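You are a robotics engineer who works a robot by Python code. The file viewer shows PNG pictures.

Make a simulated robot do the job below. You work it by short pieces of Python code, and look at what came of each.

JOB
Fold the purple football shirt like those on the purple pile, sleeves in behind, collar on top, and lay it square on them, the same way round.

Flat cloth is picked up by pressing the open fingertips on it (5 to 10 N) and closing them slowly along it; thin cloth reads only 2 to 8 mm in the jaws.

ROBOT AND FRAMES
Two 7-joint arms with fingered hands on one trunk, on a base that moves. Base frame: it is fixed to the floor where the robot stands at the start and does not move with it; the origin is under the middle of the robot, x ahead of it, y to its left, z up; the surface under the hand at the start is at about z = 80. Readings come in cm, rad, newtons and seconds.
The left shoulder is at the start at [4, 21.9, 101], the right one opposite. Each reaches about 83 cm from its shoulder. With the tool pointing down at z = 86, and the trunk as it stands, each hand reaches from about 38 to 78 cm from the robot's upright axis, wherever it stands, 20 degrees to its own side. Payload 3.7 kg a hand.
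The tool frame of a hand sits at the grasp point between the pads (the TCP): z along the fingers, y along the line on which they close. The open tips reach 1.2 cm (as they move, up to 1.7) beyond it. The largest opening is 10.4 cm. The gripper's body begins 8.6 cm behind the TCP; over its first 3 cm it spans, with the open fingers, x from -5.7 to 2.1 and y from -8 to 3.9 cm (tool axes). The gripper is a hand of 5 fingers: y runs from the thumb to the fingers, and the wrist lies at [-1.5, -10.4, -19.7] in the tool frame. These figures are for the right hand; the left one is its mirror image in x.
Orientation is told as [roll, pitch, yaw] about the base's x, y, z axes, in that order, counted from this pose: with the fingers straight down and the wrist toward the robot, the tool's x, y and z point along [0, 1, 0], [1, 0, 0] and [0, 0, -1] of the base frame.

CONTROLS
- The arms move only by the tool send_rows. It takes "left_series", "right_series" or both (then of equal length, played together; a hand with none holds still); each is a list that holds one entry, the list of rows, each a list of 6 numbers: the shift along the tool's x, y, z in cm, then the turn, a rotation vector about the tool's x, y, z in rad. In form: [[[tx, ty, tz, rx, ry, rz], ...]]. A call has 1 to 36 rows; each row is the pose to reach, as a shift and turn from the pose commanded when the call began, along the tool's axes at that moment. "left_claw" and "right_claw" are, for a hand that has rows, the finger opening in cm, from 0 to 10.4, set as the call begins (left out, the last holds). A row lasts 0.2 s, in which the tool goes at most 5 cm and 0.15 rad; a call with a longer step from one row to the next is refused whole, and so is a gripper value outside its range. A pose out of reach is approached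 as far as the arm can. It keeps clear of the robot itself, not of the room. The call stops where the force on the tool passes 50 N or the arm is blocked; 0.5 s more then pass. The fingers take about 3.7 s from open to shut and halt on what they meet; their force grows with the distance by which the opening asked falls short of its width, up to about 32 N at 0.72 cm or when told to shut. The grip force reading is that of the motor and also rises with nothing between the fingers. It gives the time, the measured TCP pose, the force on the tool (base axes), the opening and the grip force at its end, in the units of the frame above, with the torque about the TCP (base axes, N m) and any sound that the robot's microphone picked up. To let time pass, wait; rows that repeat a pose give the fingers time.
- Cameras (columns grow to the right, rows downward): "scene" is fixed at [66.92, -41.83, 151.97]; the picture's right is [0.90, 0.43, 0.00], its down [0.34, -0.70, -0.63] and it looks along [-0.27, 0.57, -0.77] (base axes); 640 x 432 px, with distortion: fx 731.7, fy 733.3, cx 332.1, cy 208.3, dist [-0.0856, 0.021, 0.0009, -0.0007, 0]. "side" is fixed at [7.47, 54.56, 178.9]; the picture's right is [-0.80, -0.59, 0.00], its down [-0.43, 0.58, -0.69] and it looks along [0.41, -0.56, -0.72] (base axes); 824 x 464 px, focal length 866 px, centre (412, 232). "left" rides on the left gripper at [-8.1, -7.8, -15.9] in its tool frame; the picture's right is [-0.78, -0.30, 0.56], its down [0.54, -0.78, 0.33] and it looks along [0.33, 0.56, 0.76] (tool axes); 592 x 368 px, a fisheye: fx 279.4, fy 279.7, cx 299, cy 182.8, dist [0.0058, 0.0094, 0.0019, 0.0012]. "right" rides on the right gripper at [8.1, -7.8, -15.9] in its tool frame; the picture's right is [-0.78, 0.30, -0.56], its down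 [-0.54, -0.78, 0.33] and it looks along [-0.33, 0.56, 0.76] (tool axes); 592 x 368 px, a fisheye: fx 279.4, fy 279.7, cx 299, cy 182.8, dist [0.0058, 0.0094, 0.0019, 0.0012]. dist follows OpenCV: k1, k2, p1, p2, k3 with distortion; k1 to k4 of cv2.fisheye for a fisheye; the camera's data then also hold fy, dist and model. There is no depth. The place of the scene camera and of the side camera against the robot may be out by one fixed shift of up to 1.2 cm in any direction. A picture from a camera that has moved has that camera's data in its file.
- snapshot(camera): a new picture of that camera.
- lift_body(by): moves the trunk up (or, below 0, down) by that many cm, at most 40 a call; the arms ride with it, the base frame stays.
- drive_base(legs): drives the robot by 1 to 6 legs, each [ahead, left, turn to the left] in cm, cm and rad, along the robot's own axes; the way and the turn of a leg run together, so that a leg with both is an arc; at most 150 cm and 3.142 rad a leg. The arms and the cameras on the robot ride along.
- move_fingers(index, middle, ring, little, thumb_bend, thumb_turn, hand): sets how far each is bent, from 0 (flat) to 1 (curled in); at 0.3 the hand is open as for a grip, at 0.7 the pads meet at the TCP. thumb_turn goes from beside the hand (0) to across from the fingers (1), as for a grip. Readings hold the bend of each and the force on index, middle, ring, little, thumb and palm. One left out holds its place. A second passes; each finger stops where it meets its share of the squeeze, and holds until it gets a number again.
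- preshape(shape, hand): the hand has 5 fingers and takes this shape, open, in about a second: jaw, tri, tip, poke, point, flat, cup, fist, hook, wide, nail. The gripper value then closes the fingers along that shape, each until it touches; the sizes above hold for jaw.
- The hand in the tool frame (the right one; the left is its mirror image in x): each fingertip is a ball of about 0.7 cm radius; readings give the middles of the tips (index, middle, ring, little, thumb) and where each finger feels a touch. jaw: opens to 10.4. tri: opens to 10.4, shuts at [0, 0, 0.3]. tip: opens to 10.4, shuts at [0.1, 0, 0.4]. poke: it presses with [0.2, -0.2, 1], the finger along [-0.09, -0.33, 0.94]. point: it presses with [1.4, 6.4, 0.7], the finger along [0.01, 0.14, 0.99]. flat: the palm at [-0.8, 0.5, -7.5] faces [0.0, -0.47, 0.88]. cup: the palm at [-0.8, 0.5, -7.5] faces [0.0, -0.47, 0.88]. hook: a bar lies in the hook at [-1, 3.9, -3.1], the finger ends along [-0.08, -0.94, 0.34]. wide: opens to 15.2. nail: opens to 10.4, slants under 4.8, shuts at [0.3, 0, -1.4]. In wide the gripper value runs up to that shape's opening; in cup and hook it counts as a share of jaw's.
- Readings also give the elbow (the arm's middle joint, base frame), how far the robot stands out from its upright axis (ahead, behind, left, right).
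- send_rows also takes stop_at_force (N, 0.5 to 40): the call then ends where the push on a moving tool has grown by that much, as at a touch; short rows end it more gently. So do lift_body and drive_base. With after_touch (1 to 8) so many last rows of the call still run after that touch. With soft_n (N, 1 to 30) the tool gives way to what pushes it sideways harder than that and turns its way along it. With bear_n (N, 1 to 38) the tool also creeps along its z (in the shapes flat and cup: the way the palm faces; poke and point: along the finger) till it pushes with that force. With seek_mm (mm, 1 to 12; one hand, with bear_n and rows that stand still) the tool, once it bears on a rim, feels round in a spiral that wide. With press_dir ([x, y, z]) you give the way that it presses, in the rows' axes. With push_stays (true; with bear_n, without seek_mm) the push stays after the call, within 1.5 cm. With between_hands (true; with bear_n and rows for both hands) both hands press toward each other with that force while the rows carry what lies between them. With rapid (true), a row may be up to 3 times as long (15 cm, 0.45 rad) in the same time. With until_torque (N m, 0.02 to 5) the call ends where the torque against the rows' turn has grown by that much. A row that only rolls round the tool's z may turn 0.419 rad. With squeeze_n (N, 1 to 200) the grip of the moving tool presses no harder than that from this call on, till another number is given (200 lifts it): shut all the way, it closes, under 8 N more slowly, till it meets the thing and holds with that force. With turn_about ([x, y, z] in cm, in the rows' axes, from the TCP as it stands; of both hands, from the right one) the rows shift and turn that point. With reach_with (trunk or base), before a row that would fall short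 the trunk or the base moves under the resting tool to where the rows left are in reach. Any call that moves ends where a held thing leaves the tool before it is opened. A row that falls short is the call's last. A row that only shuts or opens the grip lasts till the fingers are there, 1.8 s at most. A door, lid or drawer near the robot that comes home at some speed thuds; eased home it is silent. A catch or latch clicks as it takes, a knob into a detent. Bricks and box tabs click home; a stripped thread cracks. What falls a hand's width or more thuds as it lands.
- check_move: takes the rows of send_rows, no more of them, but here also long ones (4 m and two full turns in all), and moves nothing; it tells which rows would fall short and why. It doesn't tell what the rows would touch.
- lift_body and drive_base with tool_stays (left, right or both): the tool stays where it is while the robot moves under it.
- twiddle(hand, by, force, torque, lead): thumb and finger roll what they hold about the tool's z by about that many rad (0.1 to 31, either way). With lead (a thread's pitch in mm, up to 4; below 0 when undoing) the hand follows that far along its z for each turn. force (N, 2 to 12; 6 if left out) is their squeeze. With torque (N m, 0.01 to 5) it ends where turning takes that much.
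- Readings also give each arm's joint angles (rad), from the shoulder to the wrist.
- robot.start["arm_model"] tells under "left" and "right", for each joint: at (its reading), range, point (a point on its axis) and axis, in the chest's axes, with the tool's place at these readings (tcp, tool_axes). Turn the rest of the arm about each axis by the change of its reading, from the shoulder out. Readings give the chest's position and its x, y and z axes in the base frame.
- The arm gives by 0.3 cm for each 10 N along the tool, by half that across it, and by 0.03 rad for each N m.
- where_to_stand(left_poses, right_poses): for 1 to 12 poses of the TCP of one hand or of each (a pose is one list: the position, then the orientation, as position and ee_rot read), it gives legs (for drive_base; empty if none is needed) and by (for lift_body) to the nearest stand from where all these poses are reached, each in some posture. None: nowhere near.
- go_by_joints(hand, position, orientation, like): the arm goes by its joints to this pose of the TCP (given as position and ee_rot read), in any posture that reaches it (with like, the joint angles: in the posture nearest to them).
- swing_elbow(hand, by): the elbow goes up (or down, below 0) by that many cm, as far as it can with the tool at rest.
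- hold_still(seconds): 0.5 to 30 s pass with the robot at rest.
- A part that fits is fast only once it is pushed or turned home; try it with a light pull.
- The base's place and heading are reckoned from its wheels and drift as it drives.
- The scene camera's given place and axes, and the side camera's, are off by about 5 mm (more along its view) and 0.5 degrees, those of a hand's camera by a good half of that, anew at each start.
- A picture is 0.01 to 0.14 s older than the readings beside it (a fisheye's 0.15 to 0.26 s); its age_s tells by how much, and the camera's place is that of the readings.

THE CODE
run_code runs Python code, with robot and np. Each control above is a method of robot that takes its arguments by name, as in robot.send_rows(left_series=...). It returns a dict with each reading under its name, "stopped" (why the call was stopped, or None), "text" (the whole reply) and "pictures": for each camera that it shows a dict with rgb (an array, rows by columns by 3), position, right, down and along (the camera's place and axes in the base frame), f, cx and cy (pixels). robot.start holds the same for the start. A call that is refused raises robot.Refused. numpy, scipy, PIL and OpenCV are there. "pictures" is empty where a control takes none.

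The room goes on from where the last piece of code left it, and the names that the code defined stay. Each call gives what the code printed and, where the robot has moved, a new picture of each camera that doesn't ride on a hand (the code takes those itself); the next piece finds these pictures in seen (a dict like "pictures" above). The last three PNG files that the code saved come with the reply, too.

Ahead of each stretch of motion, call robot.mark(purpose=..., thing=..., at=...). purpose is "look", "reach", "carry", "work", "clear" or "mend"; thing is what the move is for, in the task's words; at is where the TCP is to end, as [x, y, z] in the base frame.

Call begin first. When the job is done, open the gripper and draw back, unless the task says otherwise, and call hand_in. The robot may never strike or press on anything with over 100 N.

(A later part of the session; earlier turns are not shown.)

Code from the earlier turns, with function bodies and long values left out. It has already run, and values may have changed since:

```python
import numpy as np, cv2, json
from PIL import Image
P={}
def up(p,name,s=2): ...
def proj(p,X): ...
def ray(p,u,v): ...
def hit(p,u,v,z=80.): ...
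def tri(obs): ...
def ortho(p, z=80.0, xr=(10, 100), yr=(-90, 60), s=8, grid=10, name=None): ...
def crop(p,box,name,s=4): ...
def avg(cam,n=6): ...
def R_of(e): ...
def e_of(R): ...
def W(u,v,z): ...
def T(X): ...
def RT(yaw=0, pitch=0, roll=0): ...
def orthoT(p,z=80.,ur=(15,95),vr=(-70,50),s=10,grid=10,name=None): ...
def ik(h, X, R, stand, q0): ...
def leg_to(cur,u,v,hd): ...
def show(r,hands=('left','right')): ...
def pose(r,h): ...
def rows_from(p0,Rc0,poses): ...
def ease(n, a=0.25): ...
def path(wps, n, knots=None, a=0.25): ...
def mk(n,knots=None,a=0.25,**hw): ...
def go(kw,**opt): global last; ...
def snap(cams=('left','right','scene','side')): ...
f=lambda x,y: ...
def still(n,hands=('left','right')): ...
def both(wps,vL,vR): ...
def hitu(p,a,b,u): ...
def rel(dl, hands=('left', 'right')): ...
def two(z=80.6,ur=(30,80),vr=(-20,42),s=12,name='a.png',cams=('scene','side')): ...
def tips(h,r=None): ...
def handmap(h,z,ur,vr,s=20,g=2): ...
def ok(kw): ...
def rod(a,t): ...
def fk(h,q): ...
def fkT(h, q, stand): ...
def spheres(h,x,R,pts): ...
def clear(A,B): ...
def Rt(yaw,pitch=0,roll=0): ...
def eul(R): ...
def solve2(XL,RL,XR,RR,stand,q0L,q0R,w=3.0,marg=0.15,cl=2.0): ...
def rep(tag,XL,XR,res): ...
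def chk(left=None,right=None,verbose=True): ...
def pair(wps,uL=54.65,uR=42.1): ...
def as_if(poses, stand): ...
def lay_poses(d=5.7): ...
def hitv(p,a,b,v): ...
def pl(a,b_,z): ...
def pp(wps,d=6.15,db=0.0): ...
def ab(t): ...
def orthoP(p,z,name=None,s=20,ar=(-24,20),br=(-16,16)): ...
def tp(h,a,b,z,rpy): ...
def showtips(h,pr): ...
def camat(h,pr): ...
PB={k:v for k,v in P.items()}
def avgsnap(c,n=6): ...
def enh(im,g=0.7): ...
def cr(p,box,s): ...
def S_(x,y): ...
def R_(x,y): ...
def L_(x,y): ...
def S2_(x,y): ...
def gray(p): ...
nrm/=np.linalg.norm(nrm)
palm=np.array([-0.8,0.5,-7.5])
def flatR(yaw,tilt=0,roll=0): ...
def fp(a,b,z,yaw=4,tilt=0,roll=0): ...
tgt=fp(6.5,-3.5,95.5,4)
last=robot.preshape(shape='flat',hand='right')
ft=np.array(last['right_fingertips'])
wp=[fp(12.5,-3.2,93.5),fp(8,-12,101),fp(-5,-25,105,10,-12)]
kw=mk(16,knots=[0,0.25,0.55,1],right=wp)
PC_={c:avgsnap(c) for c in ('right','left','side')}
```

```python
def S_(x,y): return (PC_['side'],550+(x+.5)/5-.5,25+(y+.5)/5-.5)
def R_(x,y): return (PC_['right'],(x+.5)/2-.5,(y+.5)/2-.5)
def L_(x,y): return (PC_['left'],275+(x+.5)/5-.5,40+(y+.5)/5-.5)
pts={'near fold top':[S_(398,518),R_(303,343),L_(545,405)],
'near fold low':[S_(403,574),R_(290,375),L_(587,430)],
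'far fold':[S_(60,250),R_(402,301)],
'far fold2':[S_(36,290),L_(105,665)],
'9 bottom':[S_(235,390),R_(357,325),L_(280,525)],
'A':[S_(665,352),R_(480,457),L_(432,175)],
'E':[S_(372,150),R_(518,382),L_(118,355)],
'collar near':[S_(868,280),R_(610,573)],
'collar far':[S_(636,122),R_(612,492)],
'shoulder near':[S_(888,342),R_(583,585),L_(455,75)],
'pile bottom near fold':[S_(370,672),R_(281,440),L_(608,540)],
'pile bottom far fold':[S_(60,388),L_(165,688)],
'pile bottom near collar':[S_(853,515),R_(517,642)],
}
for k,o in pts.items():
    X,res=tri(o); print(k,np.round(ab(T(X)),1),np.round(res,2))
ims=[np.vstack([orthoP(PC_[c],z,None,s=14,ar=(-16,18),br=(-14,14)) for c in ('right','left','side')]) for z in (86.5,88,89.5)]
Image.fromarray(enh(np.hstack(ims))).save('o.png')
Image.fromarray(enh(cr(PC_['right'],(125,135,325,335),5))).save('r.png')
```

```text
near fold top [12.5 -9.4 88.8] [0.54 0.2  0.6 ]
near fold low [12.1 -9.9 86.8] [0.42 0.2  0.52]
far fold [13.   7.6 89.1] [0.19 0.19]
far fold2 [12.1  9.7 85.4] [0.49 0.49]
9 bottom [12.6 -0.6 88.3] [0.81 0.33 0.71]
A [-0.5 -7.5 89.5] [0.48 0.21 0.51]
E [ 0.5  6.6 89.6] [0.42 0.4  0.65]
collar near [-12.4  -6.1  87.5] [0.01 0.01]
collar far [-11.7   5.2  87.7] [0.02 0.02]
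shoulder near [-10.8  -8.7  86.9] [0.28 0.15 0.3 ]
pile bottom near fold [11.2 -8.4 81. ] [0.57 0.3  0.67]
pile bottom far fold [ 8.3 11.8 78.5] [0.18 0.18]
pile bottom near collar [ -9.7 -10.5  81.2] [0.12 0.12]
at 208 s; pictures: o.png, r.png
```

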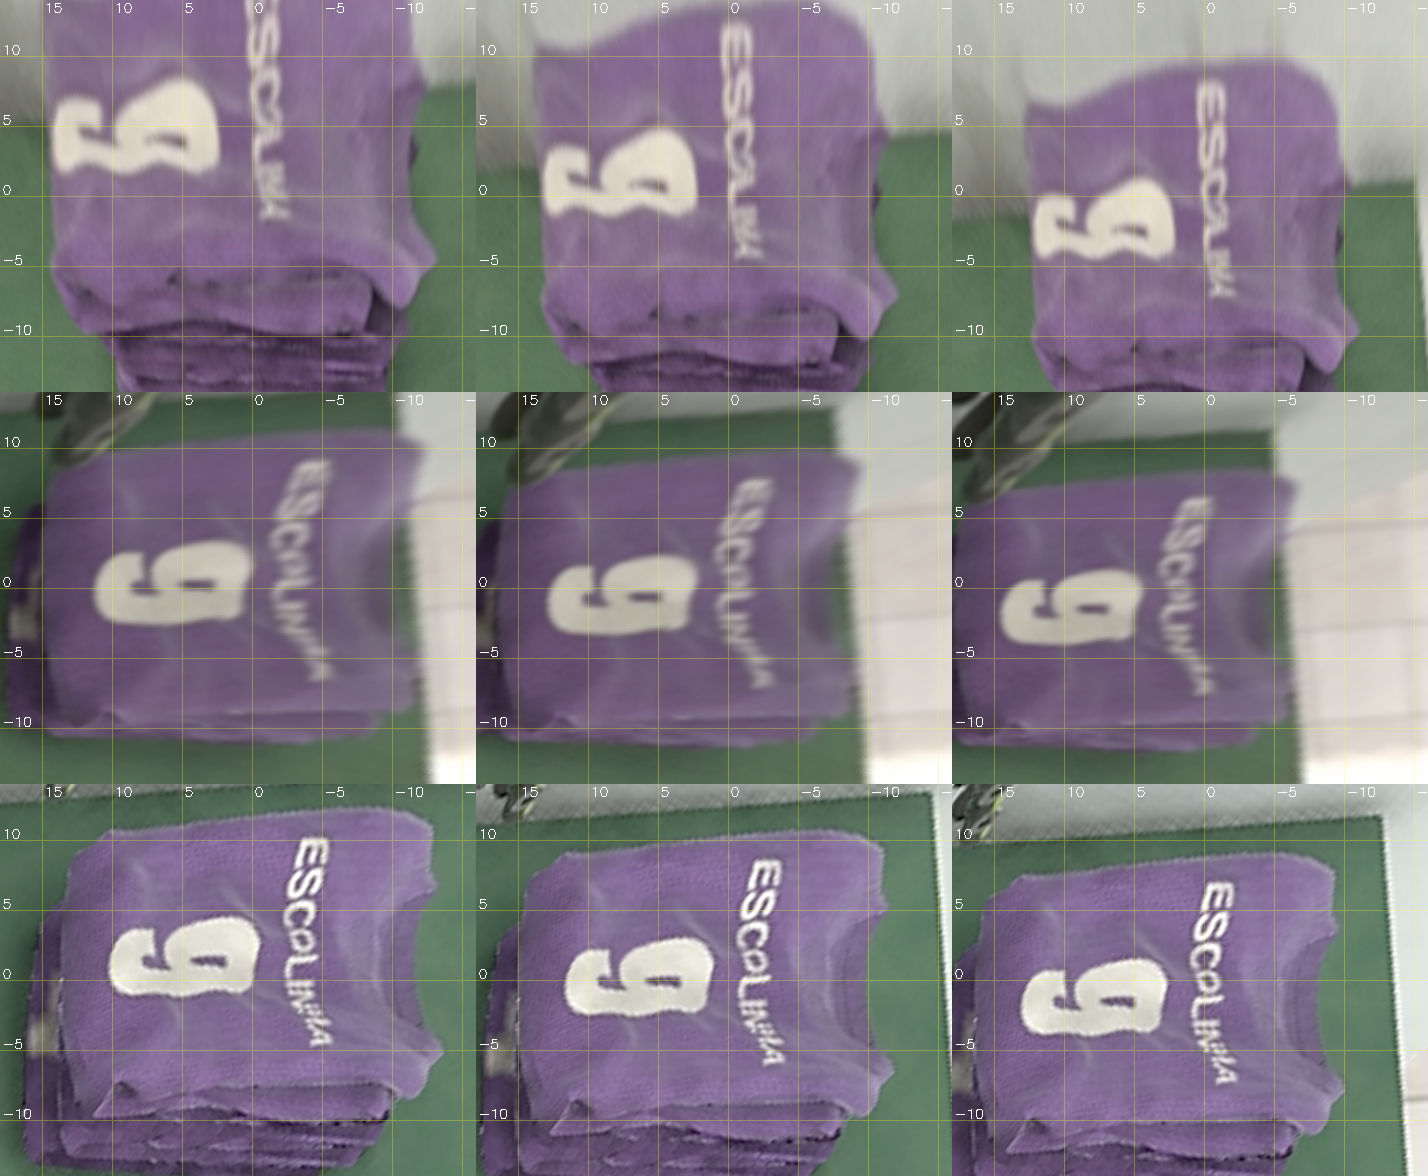

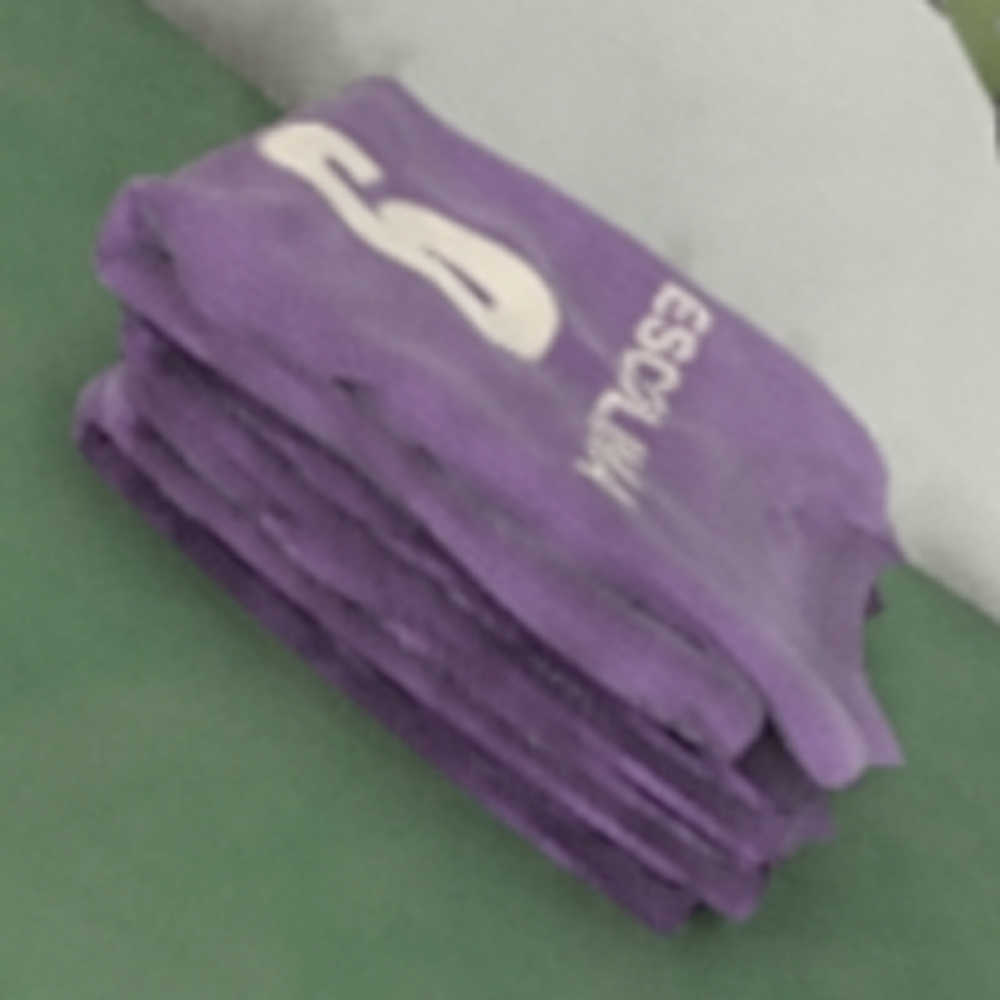

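```python
robot.mark(purpose='clear',thing='purple football shirt',at=list(last['right_position']))
last=robot.preshape(shape='jaw',hand='right'); show(last)
snap(); crop(P['side'],(530,0,824,200),'s.png',4)
```

```text
t 209.3 stopped None
left uvz [ 65.86 -14.   102.07] rpy [ -0.2 -11.9 -77.6] F [-0.48  0.15 -0.5 ] w 10.04 g 0.0 ff [0.0, 0.0, 0.0, 0.0, 0.0, 0.0] q [ 1.72  1.22 -1.33  1.21  2.2  -1.47 -0.96]
right uvz [ 48.41 -51.34  98.98] rpy [ -0.1 -39.6  10.2] F [-1.11 -1.04 -1.8 ] w 9.79 g 0.1 ff [0.0, 0.1, 0.1, 0.0, 0.0, 0.0] q [ 1.49  0.69 -1.45  2.41  0.29 -1.26  1.39]
base [  6.   -36.95] -18.3 chest z 106.52
at 210 s; pictures: scene, side, s.png
```

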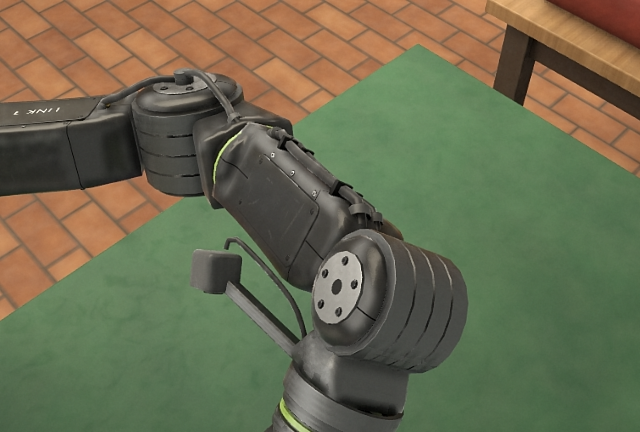

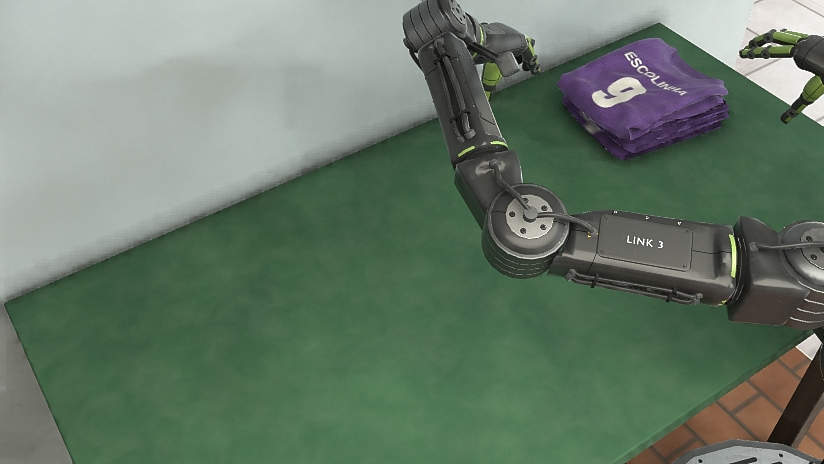

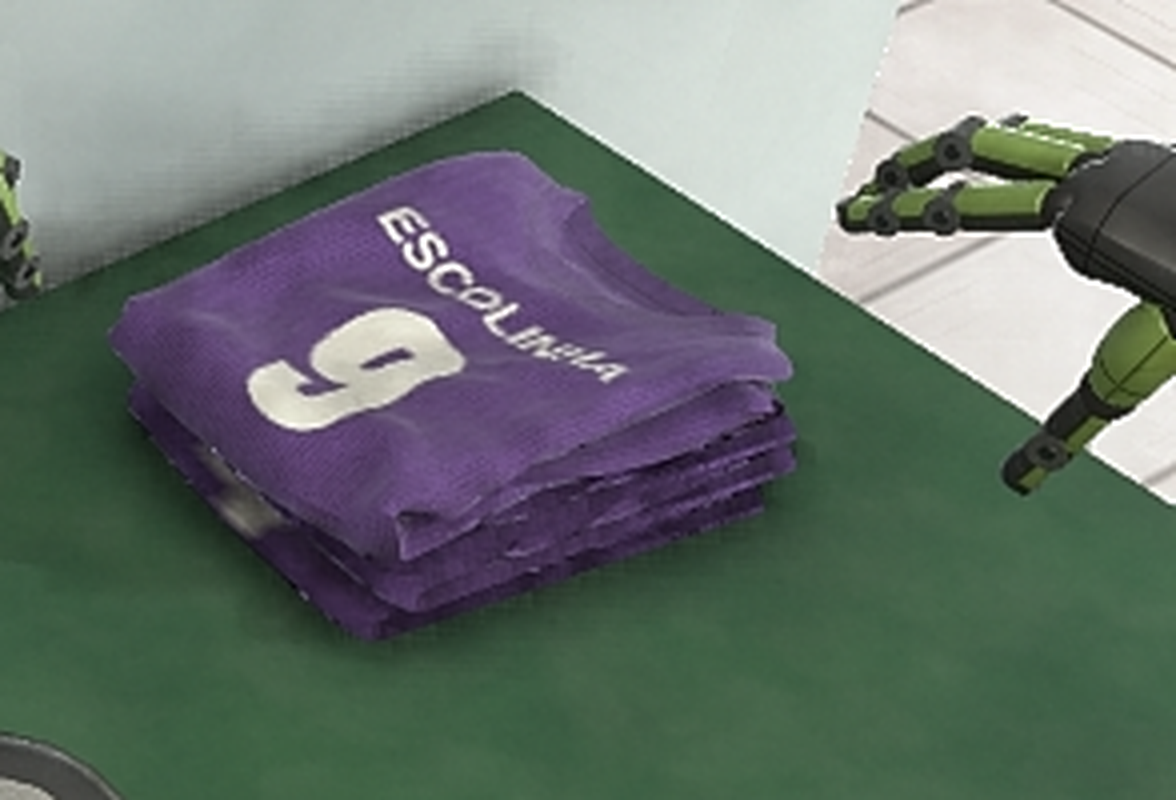

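Request:
hand_in()

```text
Handed in.
```

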